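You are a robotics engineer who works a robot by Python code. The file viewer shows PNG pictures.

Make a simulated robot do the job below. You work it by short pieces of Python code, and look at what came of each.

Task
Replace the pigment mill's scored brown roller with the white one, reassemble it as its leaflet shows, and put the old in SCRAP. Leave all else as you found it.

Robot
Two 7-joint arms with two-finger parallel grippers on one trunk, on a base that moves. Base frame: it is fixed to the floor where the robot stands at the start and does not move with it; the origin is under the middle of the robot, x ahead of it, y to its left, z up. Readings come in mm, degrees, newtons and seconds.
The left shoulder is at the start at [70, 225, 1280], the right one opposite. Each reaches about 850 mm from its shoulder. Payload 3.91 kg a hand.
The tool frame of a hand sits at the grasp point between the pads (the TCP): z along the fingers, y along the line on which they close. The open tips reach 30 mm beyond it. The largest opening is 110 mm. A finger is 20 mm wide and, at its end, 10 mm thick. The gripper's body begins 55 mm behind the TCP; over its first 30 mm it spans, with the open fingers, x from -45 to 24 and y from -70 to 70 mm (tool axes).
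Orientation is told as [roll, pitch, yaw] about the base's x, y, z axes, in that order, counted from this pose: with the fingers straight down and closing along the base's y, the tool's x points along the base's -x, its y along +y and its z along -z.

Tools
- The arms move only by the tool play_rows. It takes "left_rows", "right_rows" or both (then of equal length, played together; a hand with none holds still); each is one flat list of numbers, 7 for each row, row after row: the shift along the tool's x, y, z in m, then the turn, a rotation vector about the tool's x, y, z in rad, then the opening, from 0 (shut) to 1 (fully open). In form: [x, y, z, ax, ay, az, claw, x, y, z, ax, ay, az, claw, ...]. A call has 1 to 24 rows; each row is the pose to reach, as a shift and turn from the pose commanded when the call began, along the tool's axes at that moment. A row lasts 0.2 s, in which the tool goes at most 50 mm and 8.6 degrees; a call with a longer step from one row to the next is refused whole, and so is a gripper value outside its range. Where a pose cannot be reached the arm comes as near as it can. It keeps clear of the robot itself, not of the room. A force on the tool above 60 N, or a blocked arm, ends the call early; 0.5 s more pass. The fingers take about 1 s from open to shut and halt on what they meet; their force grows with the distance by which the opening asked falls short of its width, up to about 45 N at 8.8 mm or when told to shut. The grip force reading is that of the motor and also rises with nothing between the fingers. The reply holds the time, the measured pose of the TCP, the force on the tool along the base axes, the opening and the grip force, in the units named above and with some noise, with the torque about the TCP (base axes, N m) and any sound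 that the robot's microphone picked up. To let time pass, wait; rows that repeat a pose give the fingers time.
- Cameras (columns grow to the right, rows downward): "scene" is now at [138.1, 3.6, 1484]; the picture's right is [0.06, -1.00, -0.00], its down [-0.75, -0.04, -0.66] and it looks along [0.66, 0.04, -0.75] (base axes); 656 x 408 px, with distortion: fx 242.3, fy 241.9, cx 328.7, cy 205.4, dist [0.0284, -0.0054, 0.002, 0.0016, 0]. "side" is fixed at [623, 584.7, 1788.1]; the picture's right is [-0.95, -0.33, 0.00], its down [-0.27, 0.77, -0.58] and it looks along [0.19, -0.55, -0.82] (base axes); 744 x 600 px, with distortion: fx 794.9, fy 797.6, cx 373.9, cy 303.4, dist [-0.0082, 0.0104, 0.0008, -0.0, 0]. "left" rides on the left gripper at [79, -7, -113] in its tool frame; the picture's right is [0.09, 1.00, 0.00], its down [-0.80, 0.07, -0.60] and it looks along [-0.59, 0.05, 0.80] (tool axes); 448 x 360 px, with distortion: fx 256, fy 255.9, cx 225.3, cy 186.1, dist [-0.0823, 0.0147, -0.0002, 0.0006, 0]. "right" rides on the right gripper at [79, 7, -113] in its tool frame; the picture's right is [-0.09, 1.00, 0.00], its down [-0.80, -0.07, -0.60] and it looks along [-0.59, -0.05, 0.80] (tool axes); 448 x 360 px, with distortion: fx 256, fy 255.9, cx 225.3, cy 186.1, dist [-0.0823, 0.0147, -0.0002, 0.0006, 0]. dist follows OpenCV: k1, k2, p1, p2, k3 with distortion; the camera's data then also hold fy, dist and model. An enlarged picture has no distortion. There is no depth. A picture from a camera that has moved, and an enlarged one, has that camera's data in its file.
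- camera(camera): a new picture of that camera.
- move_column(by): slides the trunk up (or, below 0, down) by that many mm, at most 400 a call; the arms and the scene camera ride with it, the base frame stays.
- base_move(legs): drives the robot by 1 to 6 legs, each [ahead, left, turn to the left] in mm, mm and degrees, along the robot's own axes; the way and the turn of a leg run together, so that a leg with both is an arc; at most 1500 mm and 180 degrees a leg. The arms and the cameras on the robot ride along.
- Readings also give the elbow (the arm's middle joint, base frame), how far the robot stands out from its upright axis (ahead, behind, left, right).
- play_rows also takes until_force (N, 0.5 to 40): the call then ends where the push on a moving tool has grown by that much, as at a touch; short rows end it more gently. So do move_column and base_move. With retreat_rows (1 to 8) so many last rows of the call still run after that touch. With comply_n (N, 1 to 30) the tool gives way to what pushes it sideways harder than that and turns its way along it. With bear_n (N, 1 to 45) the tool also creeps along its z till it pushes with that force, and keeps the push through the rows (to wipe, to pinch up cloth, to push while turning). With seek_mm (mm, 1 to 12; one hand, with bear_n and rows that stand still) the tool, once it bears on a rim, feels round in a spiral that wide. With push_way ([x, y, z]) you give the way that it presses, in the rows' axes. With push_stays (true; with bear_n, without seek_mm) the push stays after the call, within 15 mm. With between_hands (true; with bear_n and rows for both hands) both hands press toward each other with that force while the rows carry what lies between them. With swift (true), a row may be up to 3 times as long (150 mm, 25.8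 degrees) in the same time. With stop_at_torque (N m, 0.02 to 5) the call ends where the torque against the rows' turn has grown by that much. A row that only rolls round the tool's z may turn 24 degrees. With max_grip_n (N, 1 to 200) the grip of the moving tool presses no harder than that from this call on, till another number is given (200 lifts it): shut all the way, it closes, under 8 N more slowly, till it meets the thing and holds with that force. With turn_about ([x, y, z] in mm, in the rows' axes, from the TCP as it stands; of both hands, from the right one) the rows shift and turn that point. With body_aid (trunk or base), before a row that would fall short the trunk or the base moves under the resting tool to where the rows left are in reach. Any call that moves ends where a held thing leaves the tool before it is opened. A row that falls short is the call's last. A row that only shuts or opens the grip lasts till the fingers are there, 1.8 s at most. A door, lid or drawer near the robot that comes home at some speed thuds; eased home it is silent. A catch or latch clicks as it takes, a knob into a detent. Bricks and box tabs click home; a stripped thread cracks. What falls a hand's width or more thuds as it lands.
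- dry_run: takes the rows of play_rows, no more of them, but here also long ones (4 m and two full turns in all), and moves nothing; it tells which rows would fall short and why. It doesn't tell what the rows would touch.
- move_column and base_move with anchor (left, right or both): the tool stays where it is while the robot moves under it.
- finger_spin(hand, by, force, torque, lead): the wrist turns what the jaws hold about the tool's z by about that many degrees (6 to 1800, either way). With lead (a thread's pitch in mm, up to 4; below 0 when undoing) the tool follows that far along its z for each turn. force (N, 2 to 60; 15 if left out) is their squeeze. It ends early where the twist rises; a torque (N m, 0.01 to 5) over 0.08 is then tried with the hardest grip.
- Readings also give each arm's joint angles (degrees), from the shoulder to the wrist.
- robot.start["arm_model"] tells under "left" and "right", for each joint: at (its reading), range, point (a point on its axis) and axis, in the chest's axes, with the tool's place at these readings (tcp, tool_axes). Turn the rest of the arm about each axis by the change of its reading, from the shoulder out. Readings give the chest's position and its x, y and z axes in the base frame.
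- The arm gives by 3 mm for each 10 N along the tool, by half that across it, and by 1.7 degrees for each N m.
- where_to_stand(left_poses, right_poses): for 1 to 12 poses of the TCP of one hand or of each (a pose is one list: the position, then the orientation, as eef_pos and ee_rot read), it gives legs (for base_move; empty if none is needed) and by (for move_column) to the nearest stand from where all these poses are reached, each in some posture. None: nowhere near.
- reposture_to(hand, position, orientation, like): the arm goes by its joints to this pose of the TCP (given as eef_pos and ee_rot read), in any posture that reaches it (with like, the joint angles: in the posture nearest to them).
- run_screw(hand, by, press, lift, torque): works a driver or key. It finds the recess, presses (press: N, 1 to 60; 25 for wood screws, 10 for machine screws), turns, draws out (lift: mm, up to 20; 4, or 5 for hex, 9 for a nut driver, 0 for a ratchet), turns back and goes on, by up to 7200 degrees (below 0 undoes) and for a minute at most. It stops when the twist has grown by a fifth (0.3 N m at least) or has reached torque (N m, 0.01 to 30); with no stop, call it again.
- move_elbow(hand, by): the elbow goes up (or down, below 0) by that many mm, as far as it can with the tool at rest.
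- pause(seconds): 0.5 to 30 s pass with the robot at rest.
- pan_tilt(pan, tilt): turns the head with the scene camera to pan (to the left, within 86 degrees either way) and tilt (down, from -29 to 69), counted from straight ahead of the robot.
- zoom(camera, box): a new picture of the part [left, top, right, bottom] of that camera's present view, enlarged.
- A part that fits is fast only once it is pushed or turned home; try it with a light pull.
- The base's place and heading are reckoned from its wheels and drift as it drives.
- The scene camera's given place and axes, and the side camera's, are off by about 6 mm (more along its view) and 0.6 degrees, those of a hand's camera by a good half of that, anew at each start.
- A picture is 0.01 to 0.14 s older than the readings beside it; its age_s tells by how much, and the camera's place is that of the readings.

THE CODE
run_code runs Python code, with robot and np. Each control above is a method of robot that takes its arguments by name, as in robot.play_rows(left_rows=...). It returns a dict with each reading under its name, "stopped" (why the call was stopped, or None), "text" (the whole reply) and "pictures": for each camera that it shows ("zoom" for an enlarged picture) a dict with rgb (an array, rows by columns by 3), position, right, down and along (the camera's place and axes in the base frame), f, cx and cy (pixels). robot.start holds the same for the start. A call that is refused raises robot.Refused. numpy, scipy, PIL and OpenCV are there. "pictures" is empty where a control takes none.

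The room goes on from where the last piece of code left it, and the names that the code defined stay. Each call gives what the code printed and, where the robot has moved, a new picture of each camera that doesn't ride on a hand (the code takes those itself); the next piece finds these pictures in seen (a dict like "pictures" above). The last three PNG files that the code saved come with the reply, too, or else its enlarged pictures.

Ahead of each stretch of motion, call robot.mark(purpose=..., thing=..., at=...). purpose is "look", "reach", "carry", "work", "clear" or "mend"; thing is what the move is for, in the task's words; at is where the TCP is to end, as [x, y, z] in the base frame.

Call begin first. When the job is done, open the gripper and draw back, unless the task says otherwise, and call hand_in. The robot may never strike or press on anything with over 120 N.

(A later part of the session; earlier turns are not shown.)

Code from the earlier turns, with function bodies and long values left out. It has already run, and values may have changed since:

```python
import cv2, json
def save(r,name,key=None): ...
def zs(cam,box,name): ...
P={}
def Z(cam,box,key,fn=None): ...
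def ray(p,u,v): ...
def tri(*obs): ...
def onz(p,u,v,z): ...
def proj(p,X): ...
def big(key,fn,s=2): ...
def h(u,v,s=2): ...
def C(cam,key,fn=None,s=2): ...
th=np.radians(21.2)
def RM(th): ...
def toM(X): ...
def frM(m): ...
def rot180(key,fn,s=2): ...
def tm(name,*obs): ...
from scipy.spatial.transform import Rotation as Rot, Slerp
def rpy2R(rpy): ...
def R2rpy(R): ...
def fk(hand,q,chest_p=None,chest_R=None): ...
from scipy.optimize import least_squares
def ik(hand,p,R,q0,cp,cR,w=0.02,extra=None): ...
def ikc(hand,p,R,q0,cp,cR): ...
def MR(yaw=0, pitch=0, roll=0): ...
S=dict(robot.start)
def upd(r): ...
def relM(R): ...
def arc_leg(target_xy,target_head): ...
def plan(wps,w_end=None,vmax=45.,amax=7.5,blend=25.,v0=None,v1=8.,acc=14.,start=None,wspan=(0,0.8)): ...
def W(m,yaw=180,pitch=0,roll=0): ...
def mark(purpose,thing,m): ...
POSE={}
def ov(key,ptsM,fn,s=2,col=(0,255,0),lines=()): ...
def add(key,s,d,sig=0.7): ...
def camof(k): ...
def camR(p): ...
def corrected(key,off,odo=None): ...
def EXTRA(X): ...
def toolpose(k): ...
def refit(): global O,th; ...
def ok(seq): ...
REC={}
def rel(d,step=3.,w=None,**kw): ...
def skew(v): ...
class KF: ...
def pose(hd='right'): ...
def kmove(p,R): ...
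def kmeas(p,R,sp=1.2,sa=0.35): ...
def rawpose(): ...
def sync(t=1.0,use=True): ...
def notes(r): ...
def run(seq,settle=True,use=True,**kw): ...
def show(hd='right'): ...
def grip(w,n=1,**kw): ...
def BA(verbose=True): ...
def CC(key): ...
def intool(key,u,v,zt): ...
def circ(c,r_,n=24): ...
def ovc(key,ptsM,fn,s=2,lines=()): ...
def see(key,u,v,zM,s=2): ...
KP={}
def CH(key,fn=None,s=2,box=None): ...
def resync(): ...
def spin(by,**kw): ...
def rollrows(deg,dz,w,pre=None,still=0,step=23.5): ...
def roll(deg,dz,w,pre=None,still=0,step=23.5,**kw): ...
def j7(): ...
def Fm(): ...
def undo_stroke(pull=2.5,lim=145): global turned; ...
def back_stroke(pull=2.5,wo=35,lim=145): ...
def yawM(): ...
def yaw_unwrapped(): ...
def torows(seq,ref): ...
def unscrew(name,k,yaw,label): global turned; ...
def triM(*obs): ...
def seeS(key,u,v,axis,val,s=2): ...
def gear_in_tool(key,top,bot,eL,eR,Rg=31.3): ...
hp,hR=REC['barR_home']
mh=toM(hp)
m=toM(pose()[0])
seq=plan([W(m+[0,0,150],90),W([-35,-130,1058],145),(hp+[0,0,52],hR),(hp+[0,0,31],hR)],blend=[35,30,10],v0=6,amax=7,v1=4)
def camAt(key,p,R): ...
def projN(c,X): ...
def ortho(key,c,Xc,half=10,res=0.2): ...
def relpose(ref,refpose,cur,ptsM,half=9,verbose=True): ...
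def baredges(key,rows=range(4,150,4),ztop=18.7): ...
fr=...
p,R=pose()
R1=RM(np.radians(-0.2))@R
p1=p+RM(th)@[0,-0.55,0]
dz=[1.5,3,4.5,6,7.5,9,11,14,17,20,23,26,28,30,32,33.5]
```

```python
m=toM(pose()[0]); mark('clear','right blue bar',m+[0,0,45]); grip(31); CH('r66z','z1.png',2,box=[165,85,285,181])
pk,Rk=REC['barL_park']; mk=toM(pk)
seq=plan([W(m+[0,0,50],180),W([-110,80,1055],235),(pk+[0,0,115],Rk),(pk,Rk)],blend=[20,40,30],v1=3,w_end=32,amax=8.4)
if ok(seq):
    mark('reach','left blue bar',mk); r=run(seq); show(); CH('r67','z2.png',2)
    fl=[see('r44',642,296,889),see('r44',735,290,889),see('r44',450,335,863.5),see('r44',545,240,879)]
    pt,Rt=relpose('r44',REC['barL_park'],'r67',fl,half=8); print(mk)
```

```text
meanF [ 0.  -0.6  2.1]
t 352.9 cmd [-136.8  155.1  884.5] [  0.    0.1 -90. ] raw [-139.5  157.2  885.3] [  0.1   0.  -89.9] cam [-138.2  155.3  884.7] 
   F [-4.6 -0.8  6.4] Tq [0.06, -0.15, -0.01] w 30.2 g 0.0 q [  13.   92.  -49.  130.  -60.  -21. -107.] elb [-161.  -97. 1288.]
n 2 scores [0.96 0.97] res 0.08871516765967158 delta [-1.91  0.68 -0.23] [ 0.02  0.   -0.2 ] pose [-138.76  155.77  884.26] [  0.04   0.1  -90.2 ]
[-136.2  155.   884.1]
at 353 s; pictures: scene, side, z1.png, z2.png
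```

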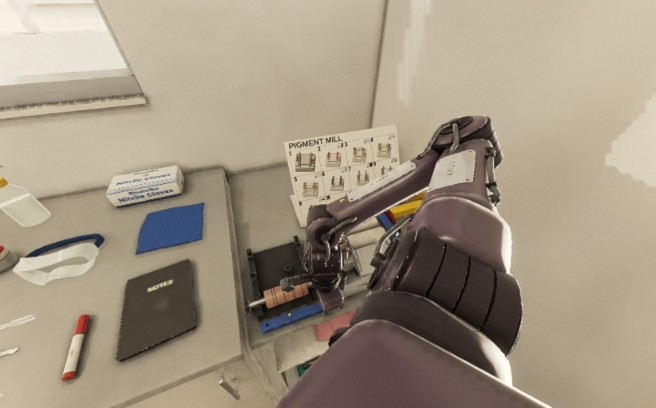

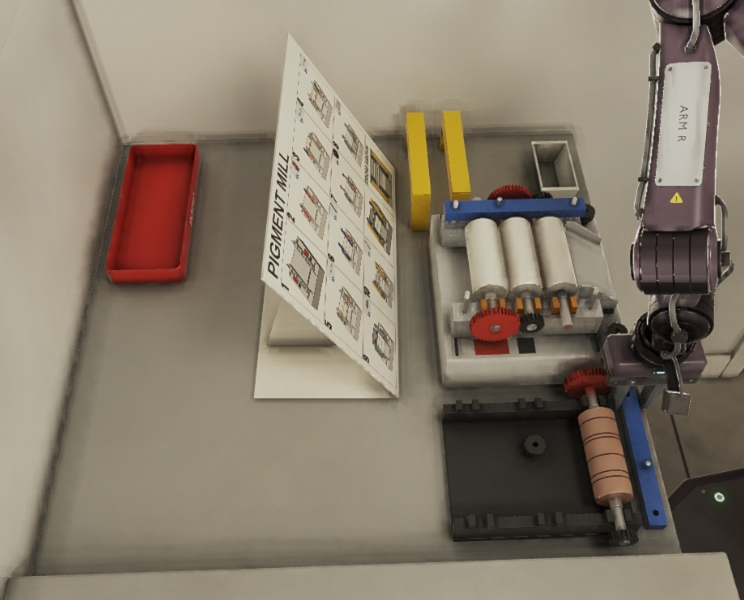

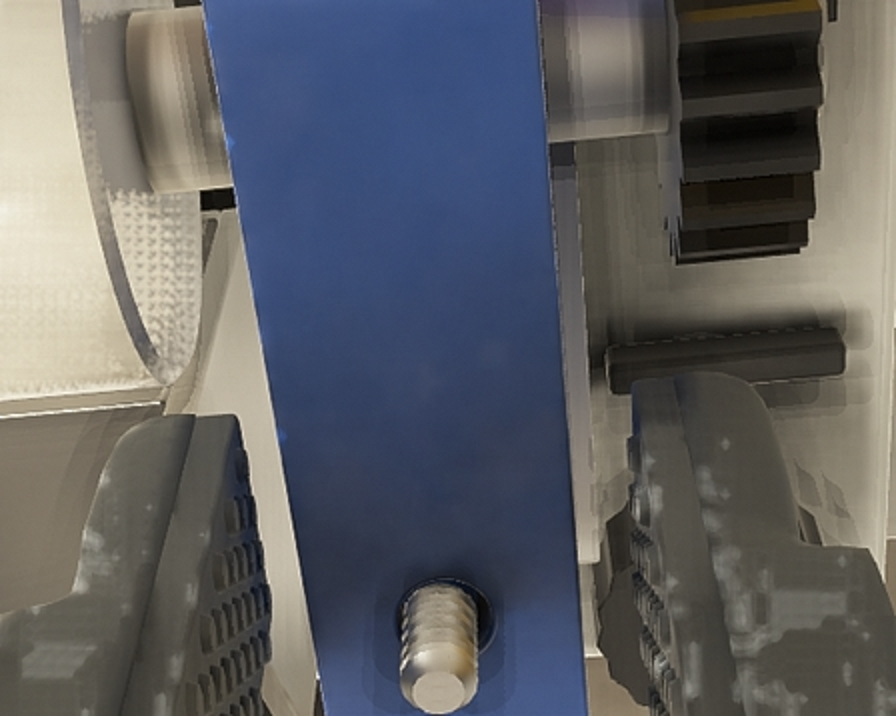

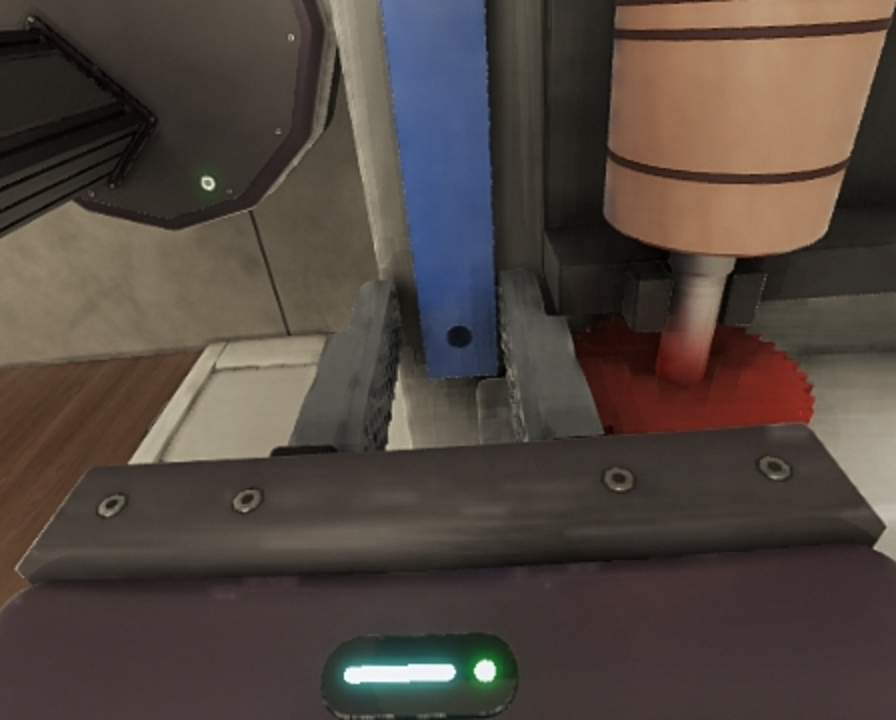

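```python
Z('side',[540,340,690,560],'sd18'); big('sd18','z3.png',2)
```

```text
at 353 s; pictures: z3.png
```

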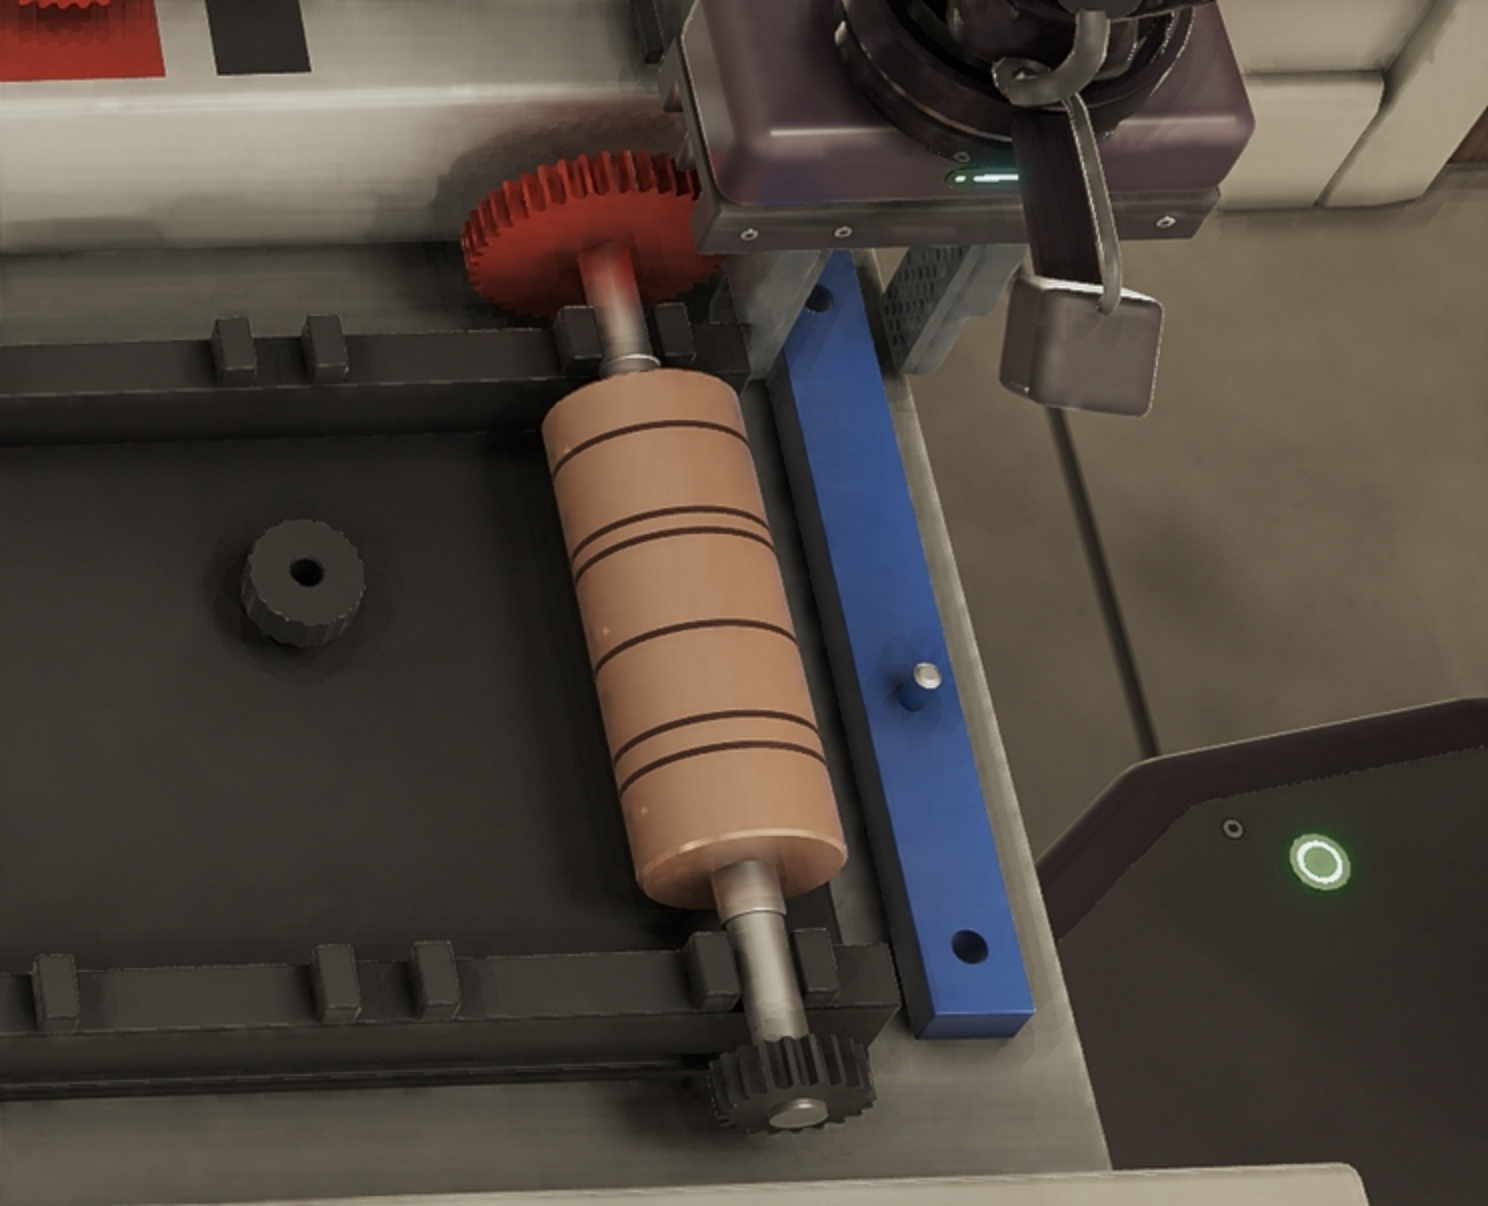

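```python
mark('reach','left blue bar',mk); grip(0); show(); CH('r68'); CH('r68z','z1.png',2,box=[165,85,285,181])
hp,hR=REC['barL_home']; mh=toM(hp); m=toM(pose()[0])
seq=plan([W(m+[-1,0,3],270),W(m+[-6,0,15],270),W(m+[-6,0,155],270),W([-105,115,1058],215),(hp+[0,0,52],hR),(hp+[0,0,32],hR)],blend=[1,5,35,25,10],v0=3,acc=10,amax=7,v1=4)
if S['right_width']>19 and ok(seq):
    mark('carry','left blue bar',mh); r=run(seq); show(); CH('r69','z2.png',3); Z('side',[440,250,630,345],'sd19'); big('sd19','z3.png',2)
    for k in ('r41','r42','r68','r69'): print(k,baredges(k,rows=range(4,130,3)))
    fl=[see('r40',115,92,875,3),see('r40',288,110,889,3),see('r40',500,298,962,3),see('r40',533,418,920,3),see('r40',1143,505,940,3),see('r40',1295,385,972.5,3),see('r40',495,130,968,3),see('r40',790,395,975,3)]
    pt,Rt=relpose('r41',REC['barL_home'],'r69',fl); print('home',mh,relM(hR))
```

```text
meanF [-3.  -1.3  7.3]
t 353.8 cmd [-136.6  155.4  884.5] [  0.1   0.1 -90. ] raw [-136.7  156.5  884.4] [  0.6   0.  -90. ] cam [-135.6  156.9  884.7] 
   F [ 0.8 -0.3  6.6] Tq [-0.02, -0.21, -0.04] w 21.8 g 44.5 q [  13.   92.  -49.  131.  -59.  -21. -107.] elb [-158.  -96. 1288.]
DRY right hand would fall short: row 5, 6, 7 (row 5: joint 4, 5 at its end (1 is at the shoulder); short by 6.0 mm and 0.0 degrees; another posture of the arm reaches the last pose; with body_aid the robot looks for a place from which the rows are in reach)
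at 354 s; pictures: scene, side, z1.png
```

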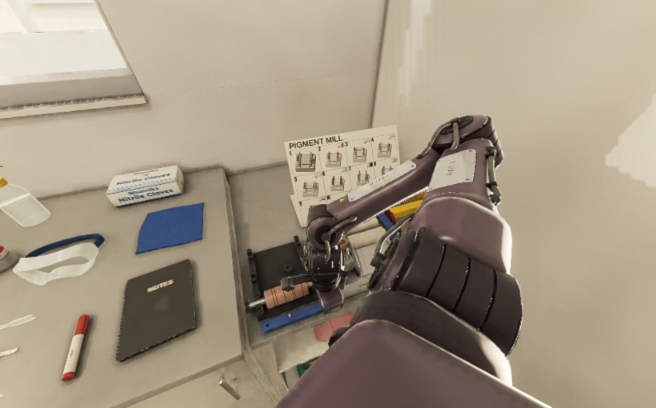

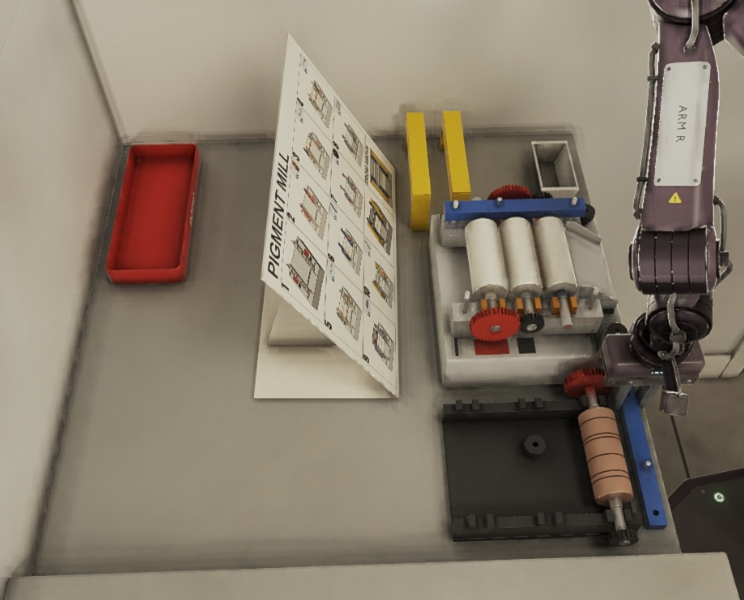

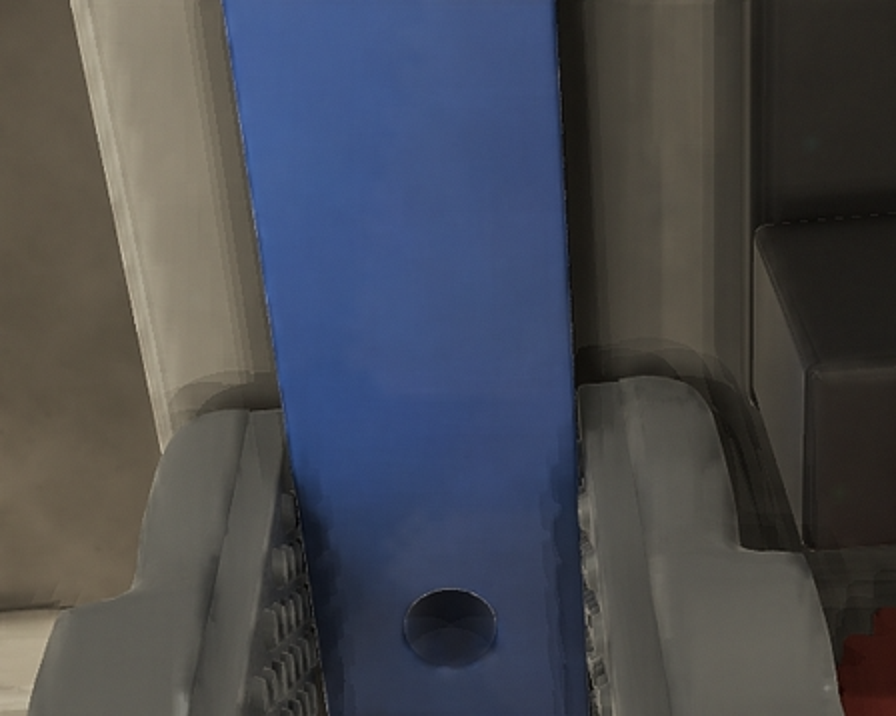

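```python
seq=plan([W(m+[-2,0,12],270),W([-137,155,985],270),W([-112,135,1056],235),(hp+[0,0,52],hR),(hp+[0,0,32],hR)],blend=[4,30,25,10],v0=4,acc=10,amax=7,v1=4)
if S['right_width']>19 and ok(seq):
    mark('carry','left blue bar',mh); r=run(seq); show(); CH('r69','z2.png',3); Z('side',[440,250,630,345],'sd19'); big('sd19','z3.png',2)
    for k in ('r41','r42','r68','r69'): print(k,baredges(k,rows=range(4,130,3)))
    fl=[see('r40',115,92,875,3),see('r40',288,110,889,3),see('r40',500,298,962,3),see('r40',533,418,920,3),see('r40',1143,505,940,3),see('r40',1295,385,972.5,3),see('r40',495,130,968,3),see('r40',790,395,975,3)]
    pt,Rt=relpose('r41',REC['barL_home'],'r69',fl); print('home',mh,relM(hR))
```

```text
t 358.4 cmd [ -75.9   74.9 1036.8] [   0.    -0.  -179.9] raw [ -77.2   75.8 1035.2] [   0.2   -0.2 -179.9] cam [ -76.1   75.  1036.2] 
   F [ 0.8  0.2 -1.5] Tq [0.04, 0.14, 0.0] w 21.8 g 44.9 q [ 38. 122. -52. 133. -66.  12. -28.] elb [-257. -129. 1410.]
r41 (0.43, -0.03, 21.47, 41)
r42 (0.47, -0.13, 21.39, 41)
r68 (0.54, -0.12, 21.41, 42)
r69 (0.5, -0.04, 21.26, 39)
n 8 scores [0.99 0.95 0.9  0.98 0.91 0.91 0.94 0.81] res 3.1167326264964856 delta [-0.19  1.11 -1.23] [-0.1   0.11 -0.3 ] pose [ -76.08   76.05 1035.56] [  0.12  -0.14 179.78]
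home [ -75.8   74.8 1005.1] [   0.    -0.  -179.9]
at 358 s; pictures: scene, side, z2.png, z3.png
```

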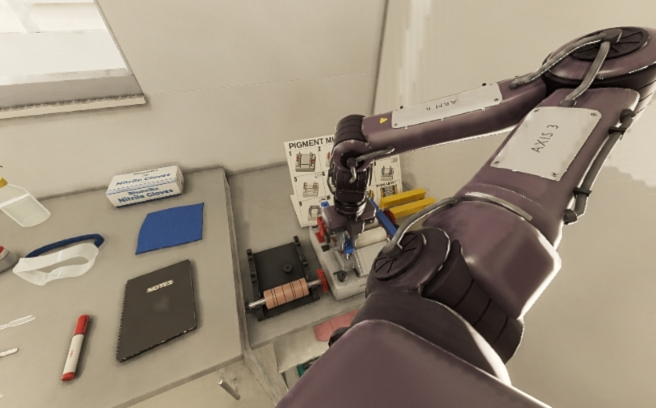

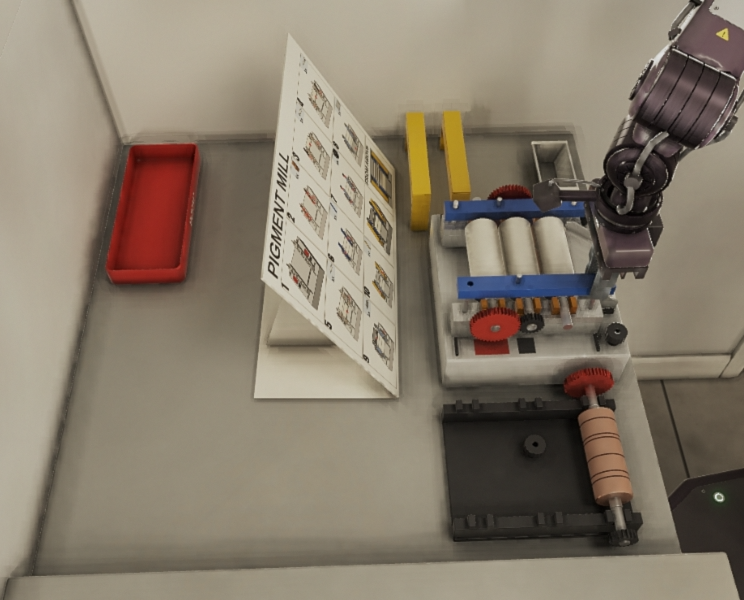

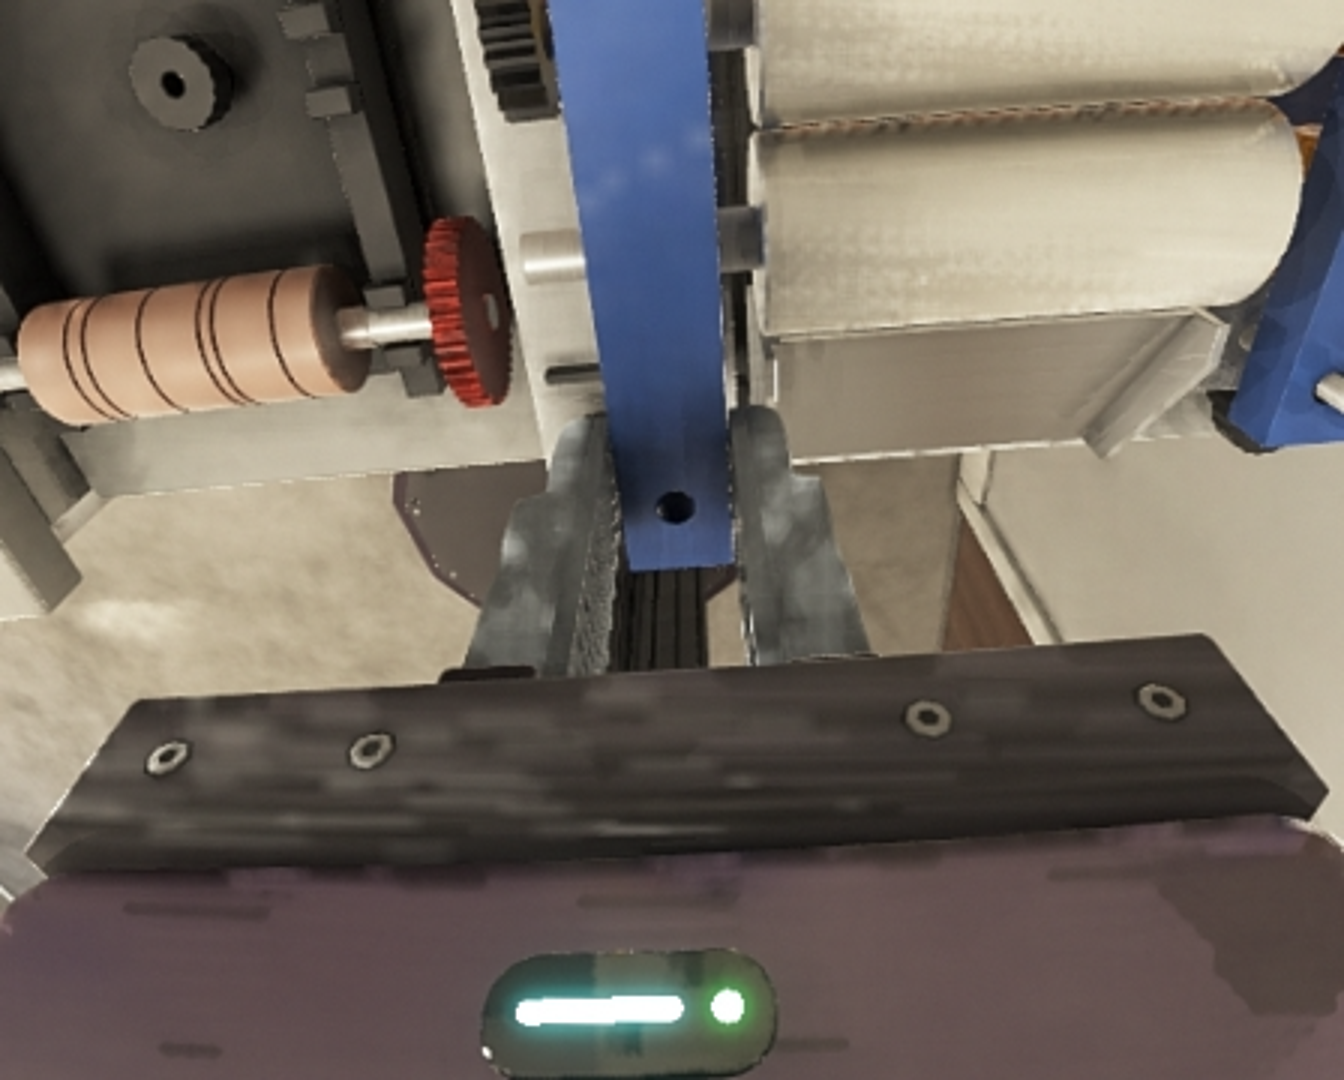

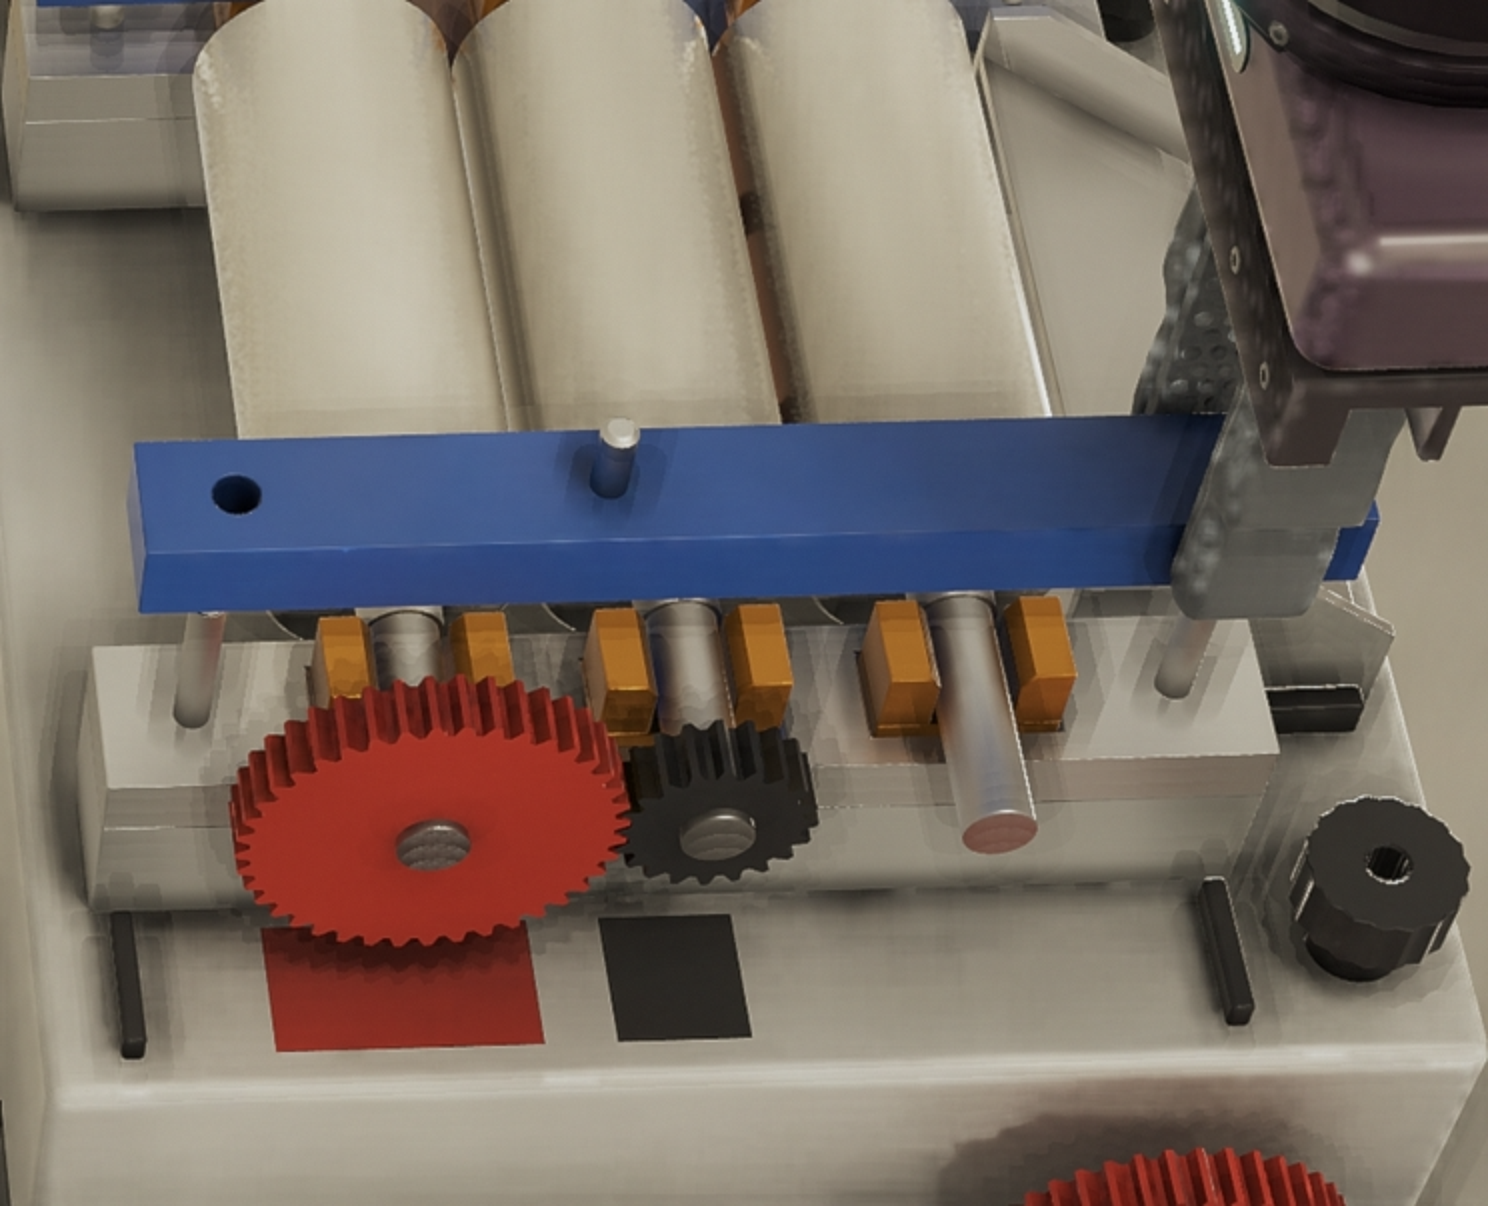

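```python
fl=[see('r40',500,298,962,3),see('r40',533,418,920,3),see('r40',1143,505,940,3),see('r40',1295,385,972.5,3),see('r40',790,395,975,3),see('r40',745,280,968,3),see('r40',1280,470,938,3),see('r40',1000,500,937,3)]
p42,R42=relpose('r41',REC['barL_home'],'r42',fl)
pt,Rt=relpose('r41',REC['barL_home'],'r69',fl)
pt2,Rt2=relpose('r42',(p42,R42),'r69',fl)
z42=986.3+toM(p42)[2]-1005.1; zn=986.3+toM(pt)[2]-1005.1
print('rear hole then',seeS('sd7',228,480,2,z42),'now',seeS('sd19',236,494,2,zn),'home',seeS('sd6',210,441,2,986.3),'stud',seeS('sd7',192,712,1,75))
print('front corner then',seeS('sd7',1371,502,2,z42),'now',seeS('sd19',1378,515,2,zn),'home',seeS('sd6',1319,469,2,986.3))
print('rear corner then',seeS('sd7',139,536,2,z42),'now',seeS('sd19',148,551,2,zn),'home',seeS('sd6',122,503,2,986.3))
```

```text
n 7 scores [0.94 0.98 0.93 0.91 0.83 0.81 0.87] res 3.2161863252321155 delta [ 0.41  0.56 -0.72] [-0.12  0.11 -0.12] pose [ -75.2    75.42 1038.41] [  0.15  -0.14 179.98]
n 7 scores [0.9  0.98 0.91 0.91 0.81 0.86 0.88] res 3.0545862299554187 delta [-0.05  1.17 -0.9 ] [-0.12  0.11 -0.34] pose [ -75.93   76.1  1035.9 ] [  0.15  -0.14 179.74]
n 8 scores [0.83 0.99 0.97 0.99 0.98 0.95 0.98 0.96] res 1.4369778995566094 delta [-0.05  0.89 -0.68] [-0.02  0.03 -0.35] pose [ -75.94   75.83 1036.11] [  0.04  -0.06 179.73]
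rear hole then [  80.5   77.8 1019.6] now [  79.1   78.6 1017.1] home [ 80.1  75.9 986.3] stud [ 80.   75.  953.1]
front corner then [ -94.1   88.2 1019.6] now [ -95.7   88.9 1017.1] home [-94.1  87.5 986.3]
rear corner then [  95.1   88.  1019.6] now [  93.6   89.  1017.1] home [ 95.1  87.4 986.3]
at 358 s; pictures: none, as the robot has not moved
```

```python
p,R=pose(); R1=RM(np.radians(0.15))@R; p1=p+RM(th)@[1.3,-1.15,0]
dz=[1,2.5,4,5.5,7,8.5,10,12,15,18,21,24,27,29,31,33,35]
mark('carry','left blue bar',mh)
r=run([(p1+[0,0,-d_],R1,0) for d_ in dz],use=False,until_force=6); show(); CH('r70z','z1.png',2,box=[165,85,285,181]); Z('side',[440,270,630,365],'sd20'); big('sd20','z3.png',2)
```

```text
NOTE ["stopped in row 17 (right hand): the force on the tool changed by as much as was asked; the commanded pose now lies on the row's line, as far along as the tool got"]
t 362.3 cmd [ -74.6   73.8 1006.3] [   0.    -0.  -179.8] raw [ -74.6   74.6 1006.3] [   0.2    0.1 -179.7] cam [ -73.4   74.4 1006.4] 
   F [0.8 0.5 1.2] Tq [-0.0, 0.05, 0.06] w 21.8 g 45.4 q [ 36. 119. -56. 132. -62.   7. -29.] elb [-238. -125. 1404.]
at 362 s; pictures: scene, side, z1.png, z3.png
```

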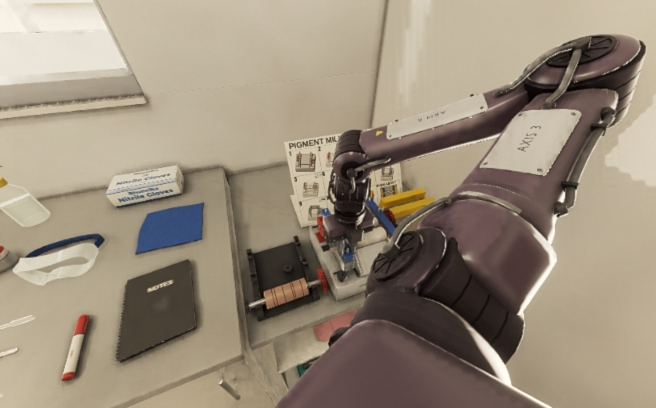

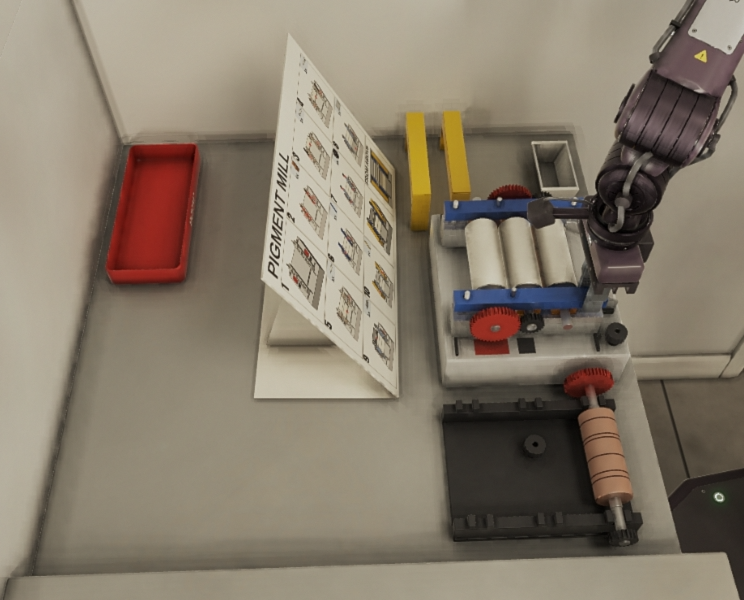

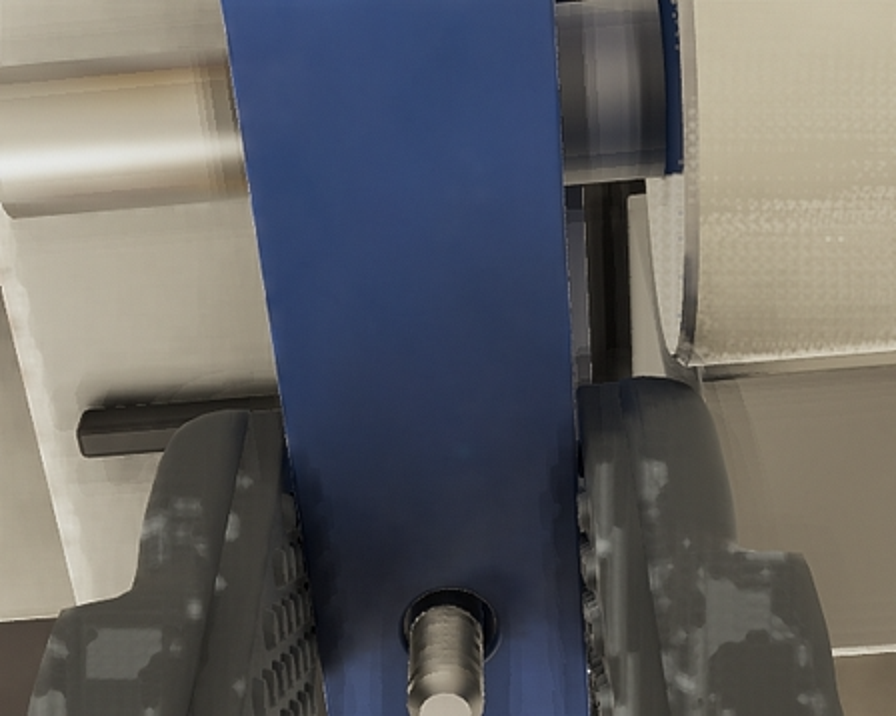

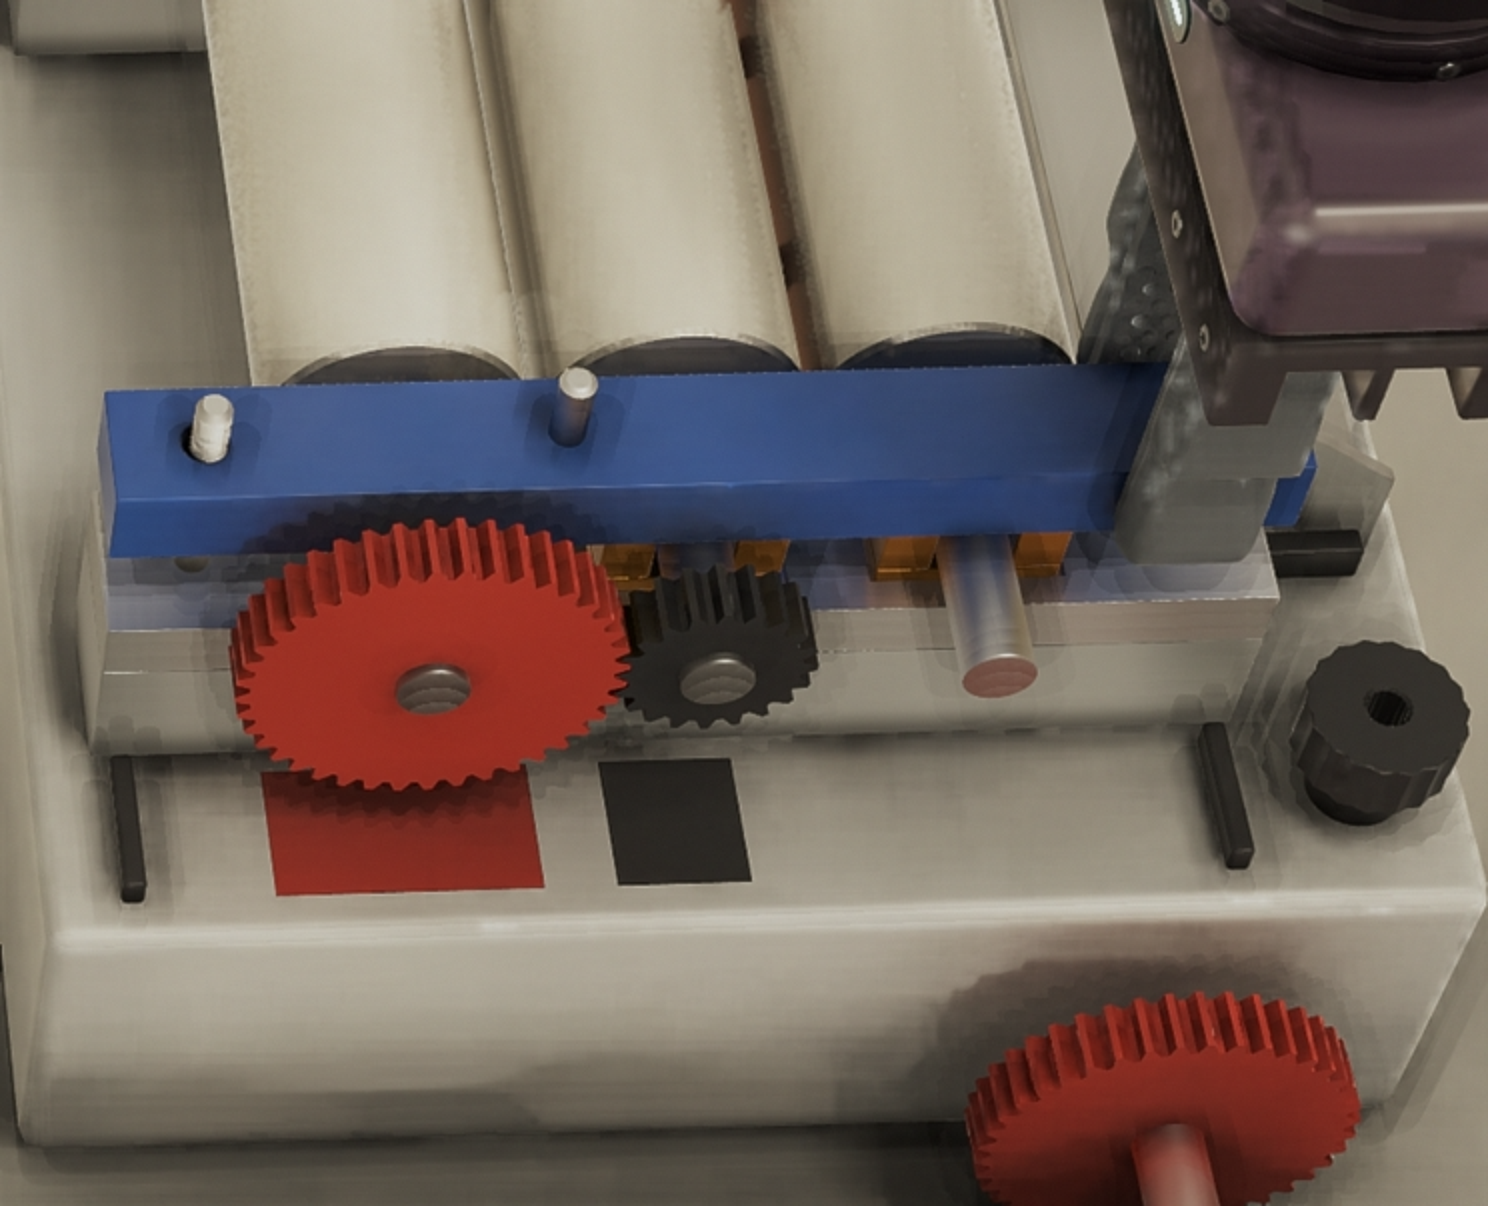

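```python
for k,v in REC.items():
    try: print(k,toM(v[0]),relM(v[1]))
    except Exception as e: print(k,v)
show()
print([k for k in P.keys()])
CH('n0','n0.png',2)
Z('side',[400,150,660,390],'sn0'); big('sn0','sn0.png',2)
```

```text
gL_home [  -1.7  104.1 1018.8] [  -0.2    0.1 -179.6]
gL_park [ 116.3 -244.9  947.9] [ -0.1   0.1 -90.2]
gR_home [  -1.9 -105.6 1019.9] [  -0.2   -0.  -179.8]
gR_park [  58.7 -244.8  949.7] [ -0.    0.  -89.9]
h_home [  22.5   -0.  1039.8] [  0.  -0. -90.]
h_park [-100.1 -244.9  900.8] [ -0.  -0. -90.]
FR_off [ -80.4  -76.  1033.3] [ -0.   -0.1 -95.4]
FR_park [-113.8 -102.3  959.6] [   0.1    0.  -179.9]
BR_off [  79.3  -75.2 1032.7] [  0.    0.  -92.5]
BR_park [ -39.6 -198.   888.2] [  0.    0.1 180. ]
BL_off [  79.    73.5 1031.9] [ -0.   0. -69.]
BL_park [ -0.1 225.1 895.4] [  -0.   -0. -160.]
FL_off [ -80.6   74.5 1032.2] [ -0.   -0.  -55.4]
FL_park [-114.1  101.9  956.6] [ -0.   -0.  179.9]
barL_home [ -75.8   74.8 1005.1] [   0.    -0.  -179.9]
barL_park [-136.2  155.   884.1] [  0.1   0.1 -90.1]
barR_home [ -76.1  -76.1 1005.3] [  0.   0. 180.]
barR_park [   5.4 -174.9  883.3] [-0.   0.  90.1]
roll_home [   0.4 -102.  1001. ] [ -0.  -0. 180.]
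t 362.3 cmd [ -74.6   73.8 1006.3] [   0.    -0.  -179.8] raw [ -74.6   74.6 1006.3] [   0.2    0.1 -179.7] cam [ -73.4   74.4 1006.4] 
   F [0.8 0.5 1.2] Tq [-0.0, 0.05, 0.06] w 21.8 g 45.4 q [ 36. 119. -56. 132. -62.   7. -29.] elb [-238. -125. 1404.]
['sc1', 'sd1', 'l0', 'r0', 'l1', 'r1', 'sd2', 'sc2', 'sc3', 'sd3', 'side0', 'scene0', 'sc4', 'sd4', 'r2', 'r3', 'r3a', 'r3b', 'r3c', 'r4', 'r5', 'tmp', 'r6', 'r7', 'r8', 'r9', 'r10', 'r11', 'r12', 'r13', 'r14', 'r15', 'r16', 'r17', '_c', 'r18', 'r19', 'r20', 'sd5', '_s', 'r21', 'r22', 'r23', 'r24', 'r25', 'r26', 'r27', 'r28', 'r29', 'r30', 'r31', 'r32', 'r33', 'r34', 'r35', 'r36', 'r37', 'r38', 'r39', 'sd6', 'r40', 'r41', 'r41z', 'r42', 'sd7', 'r43', 'r44', 'r45', 'r46', 'r46z', 'r47', 'r48', 'r49', 'r49z', 'sd8', 'r50', 'r51', 'r52', 'sd9', 'r53', 'sd10', 'r54', 'sd11', 'r55', 'r55z', 'sd12', 'r56', 'r57', 'r58', 'r59', 'sd13', 'r60', 'sd14', 'r61', 'r62', 'sd15', 'r63', 'r63z', 'r64', 'sd16', 'r65z', 'sd17', 'r66z', 'r67', 'sd18', 'r68', 'r68z', 'r69', 'sd19', 'r70z', 'sd20']
at 362 s; pictures: n0.png, sn0.png
```

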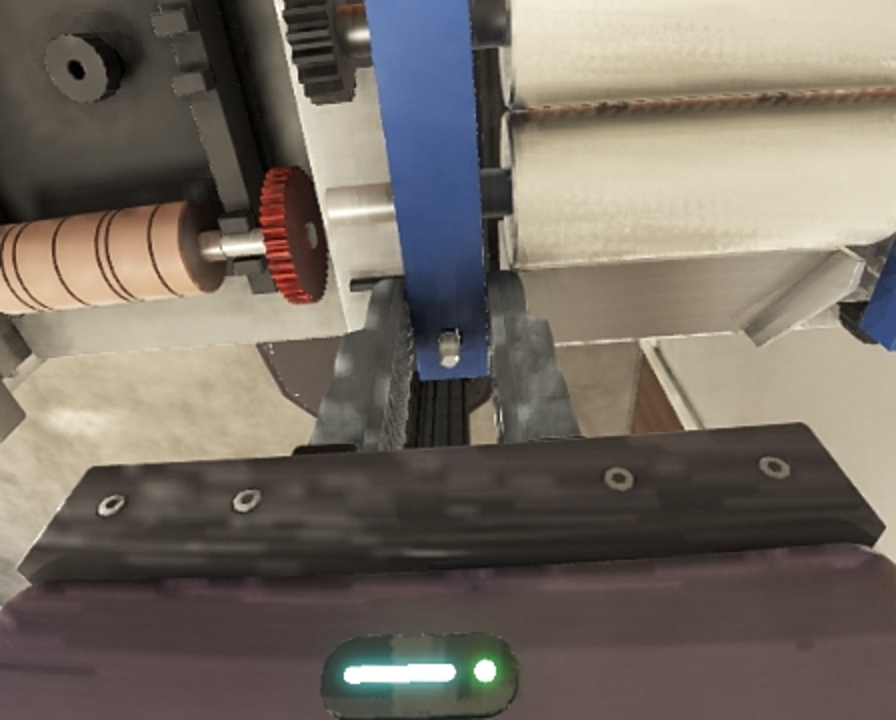

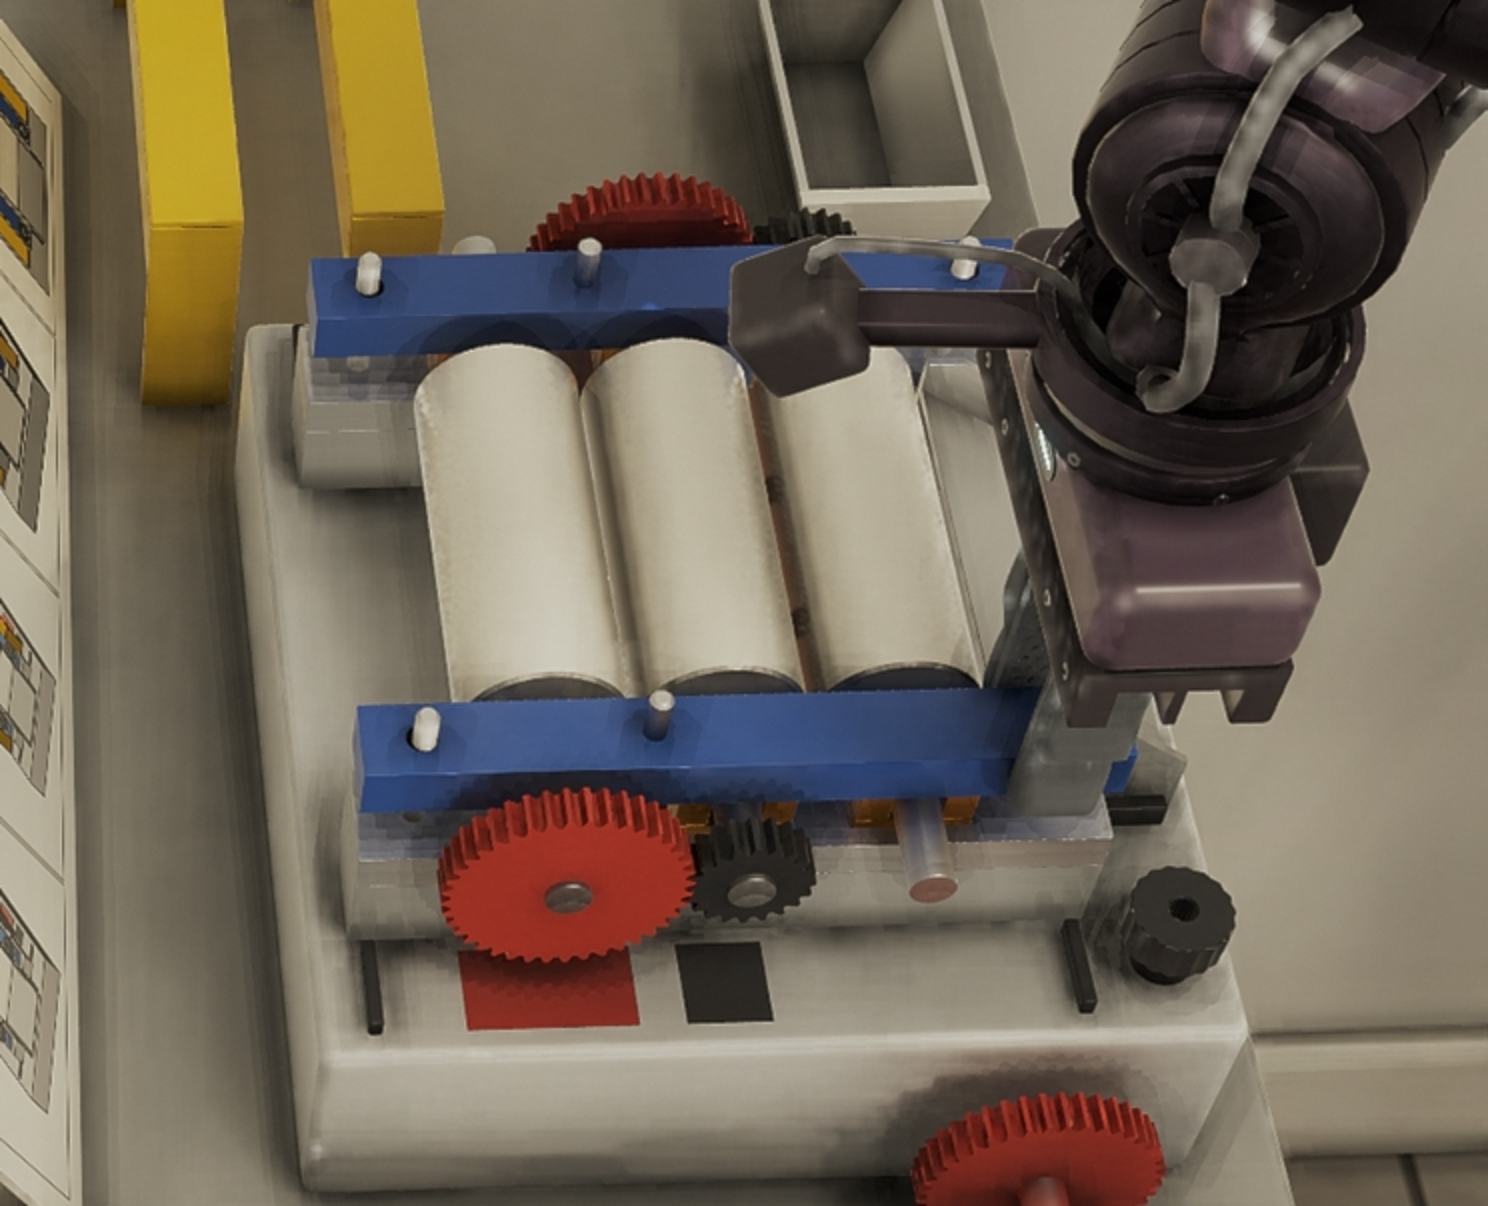

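```python
mark('clear','left blue bar',[-74.6,73.8,1040])
grip(31)
seq=plan([W([-74.6,73.8,1046]),W([-114.1,101.9,1040]),W([-114.1,101.9,992])],w_end=38,vmax=30,blend=[14,18],wspan=(0.35,0.7))
print(len(seq),ok(seq))
if ok(seq):
    mark('reach','front left thumb nut',[-114.1,101.9,956.6])
    run(seq); show()
    CH('n1','n1.png',2)
    Z('side',[440,270,660,390],'sn1'); big('sn1','sn1.png',1)
```

```text
meanF [ 0.1 -0.2  0.2]
6 True
t 365.1 cmd [-114.2  101.8  992. ] [  0.   0. 180.] raw [-114.7  102.5  992.3] [  0.1   0.1 179.8] cam [-114.8  100.4  991.8] 
   F [ 0.6 -0.5  0. ] Tq [0.04, 0.02, 0.0] w 37.8 g 0.1 q [ 34. 117. -56. 139. -61.   1. -21.] elb [-231. -127. 1394.]
at 365 s; pictures: scene, side, n1.png, sn1.png
```

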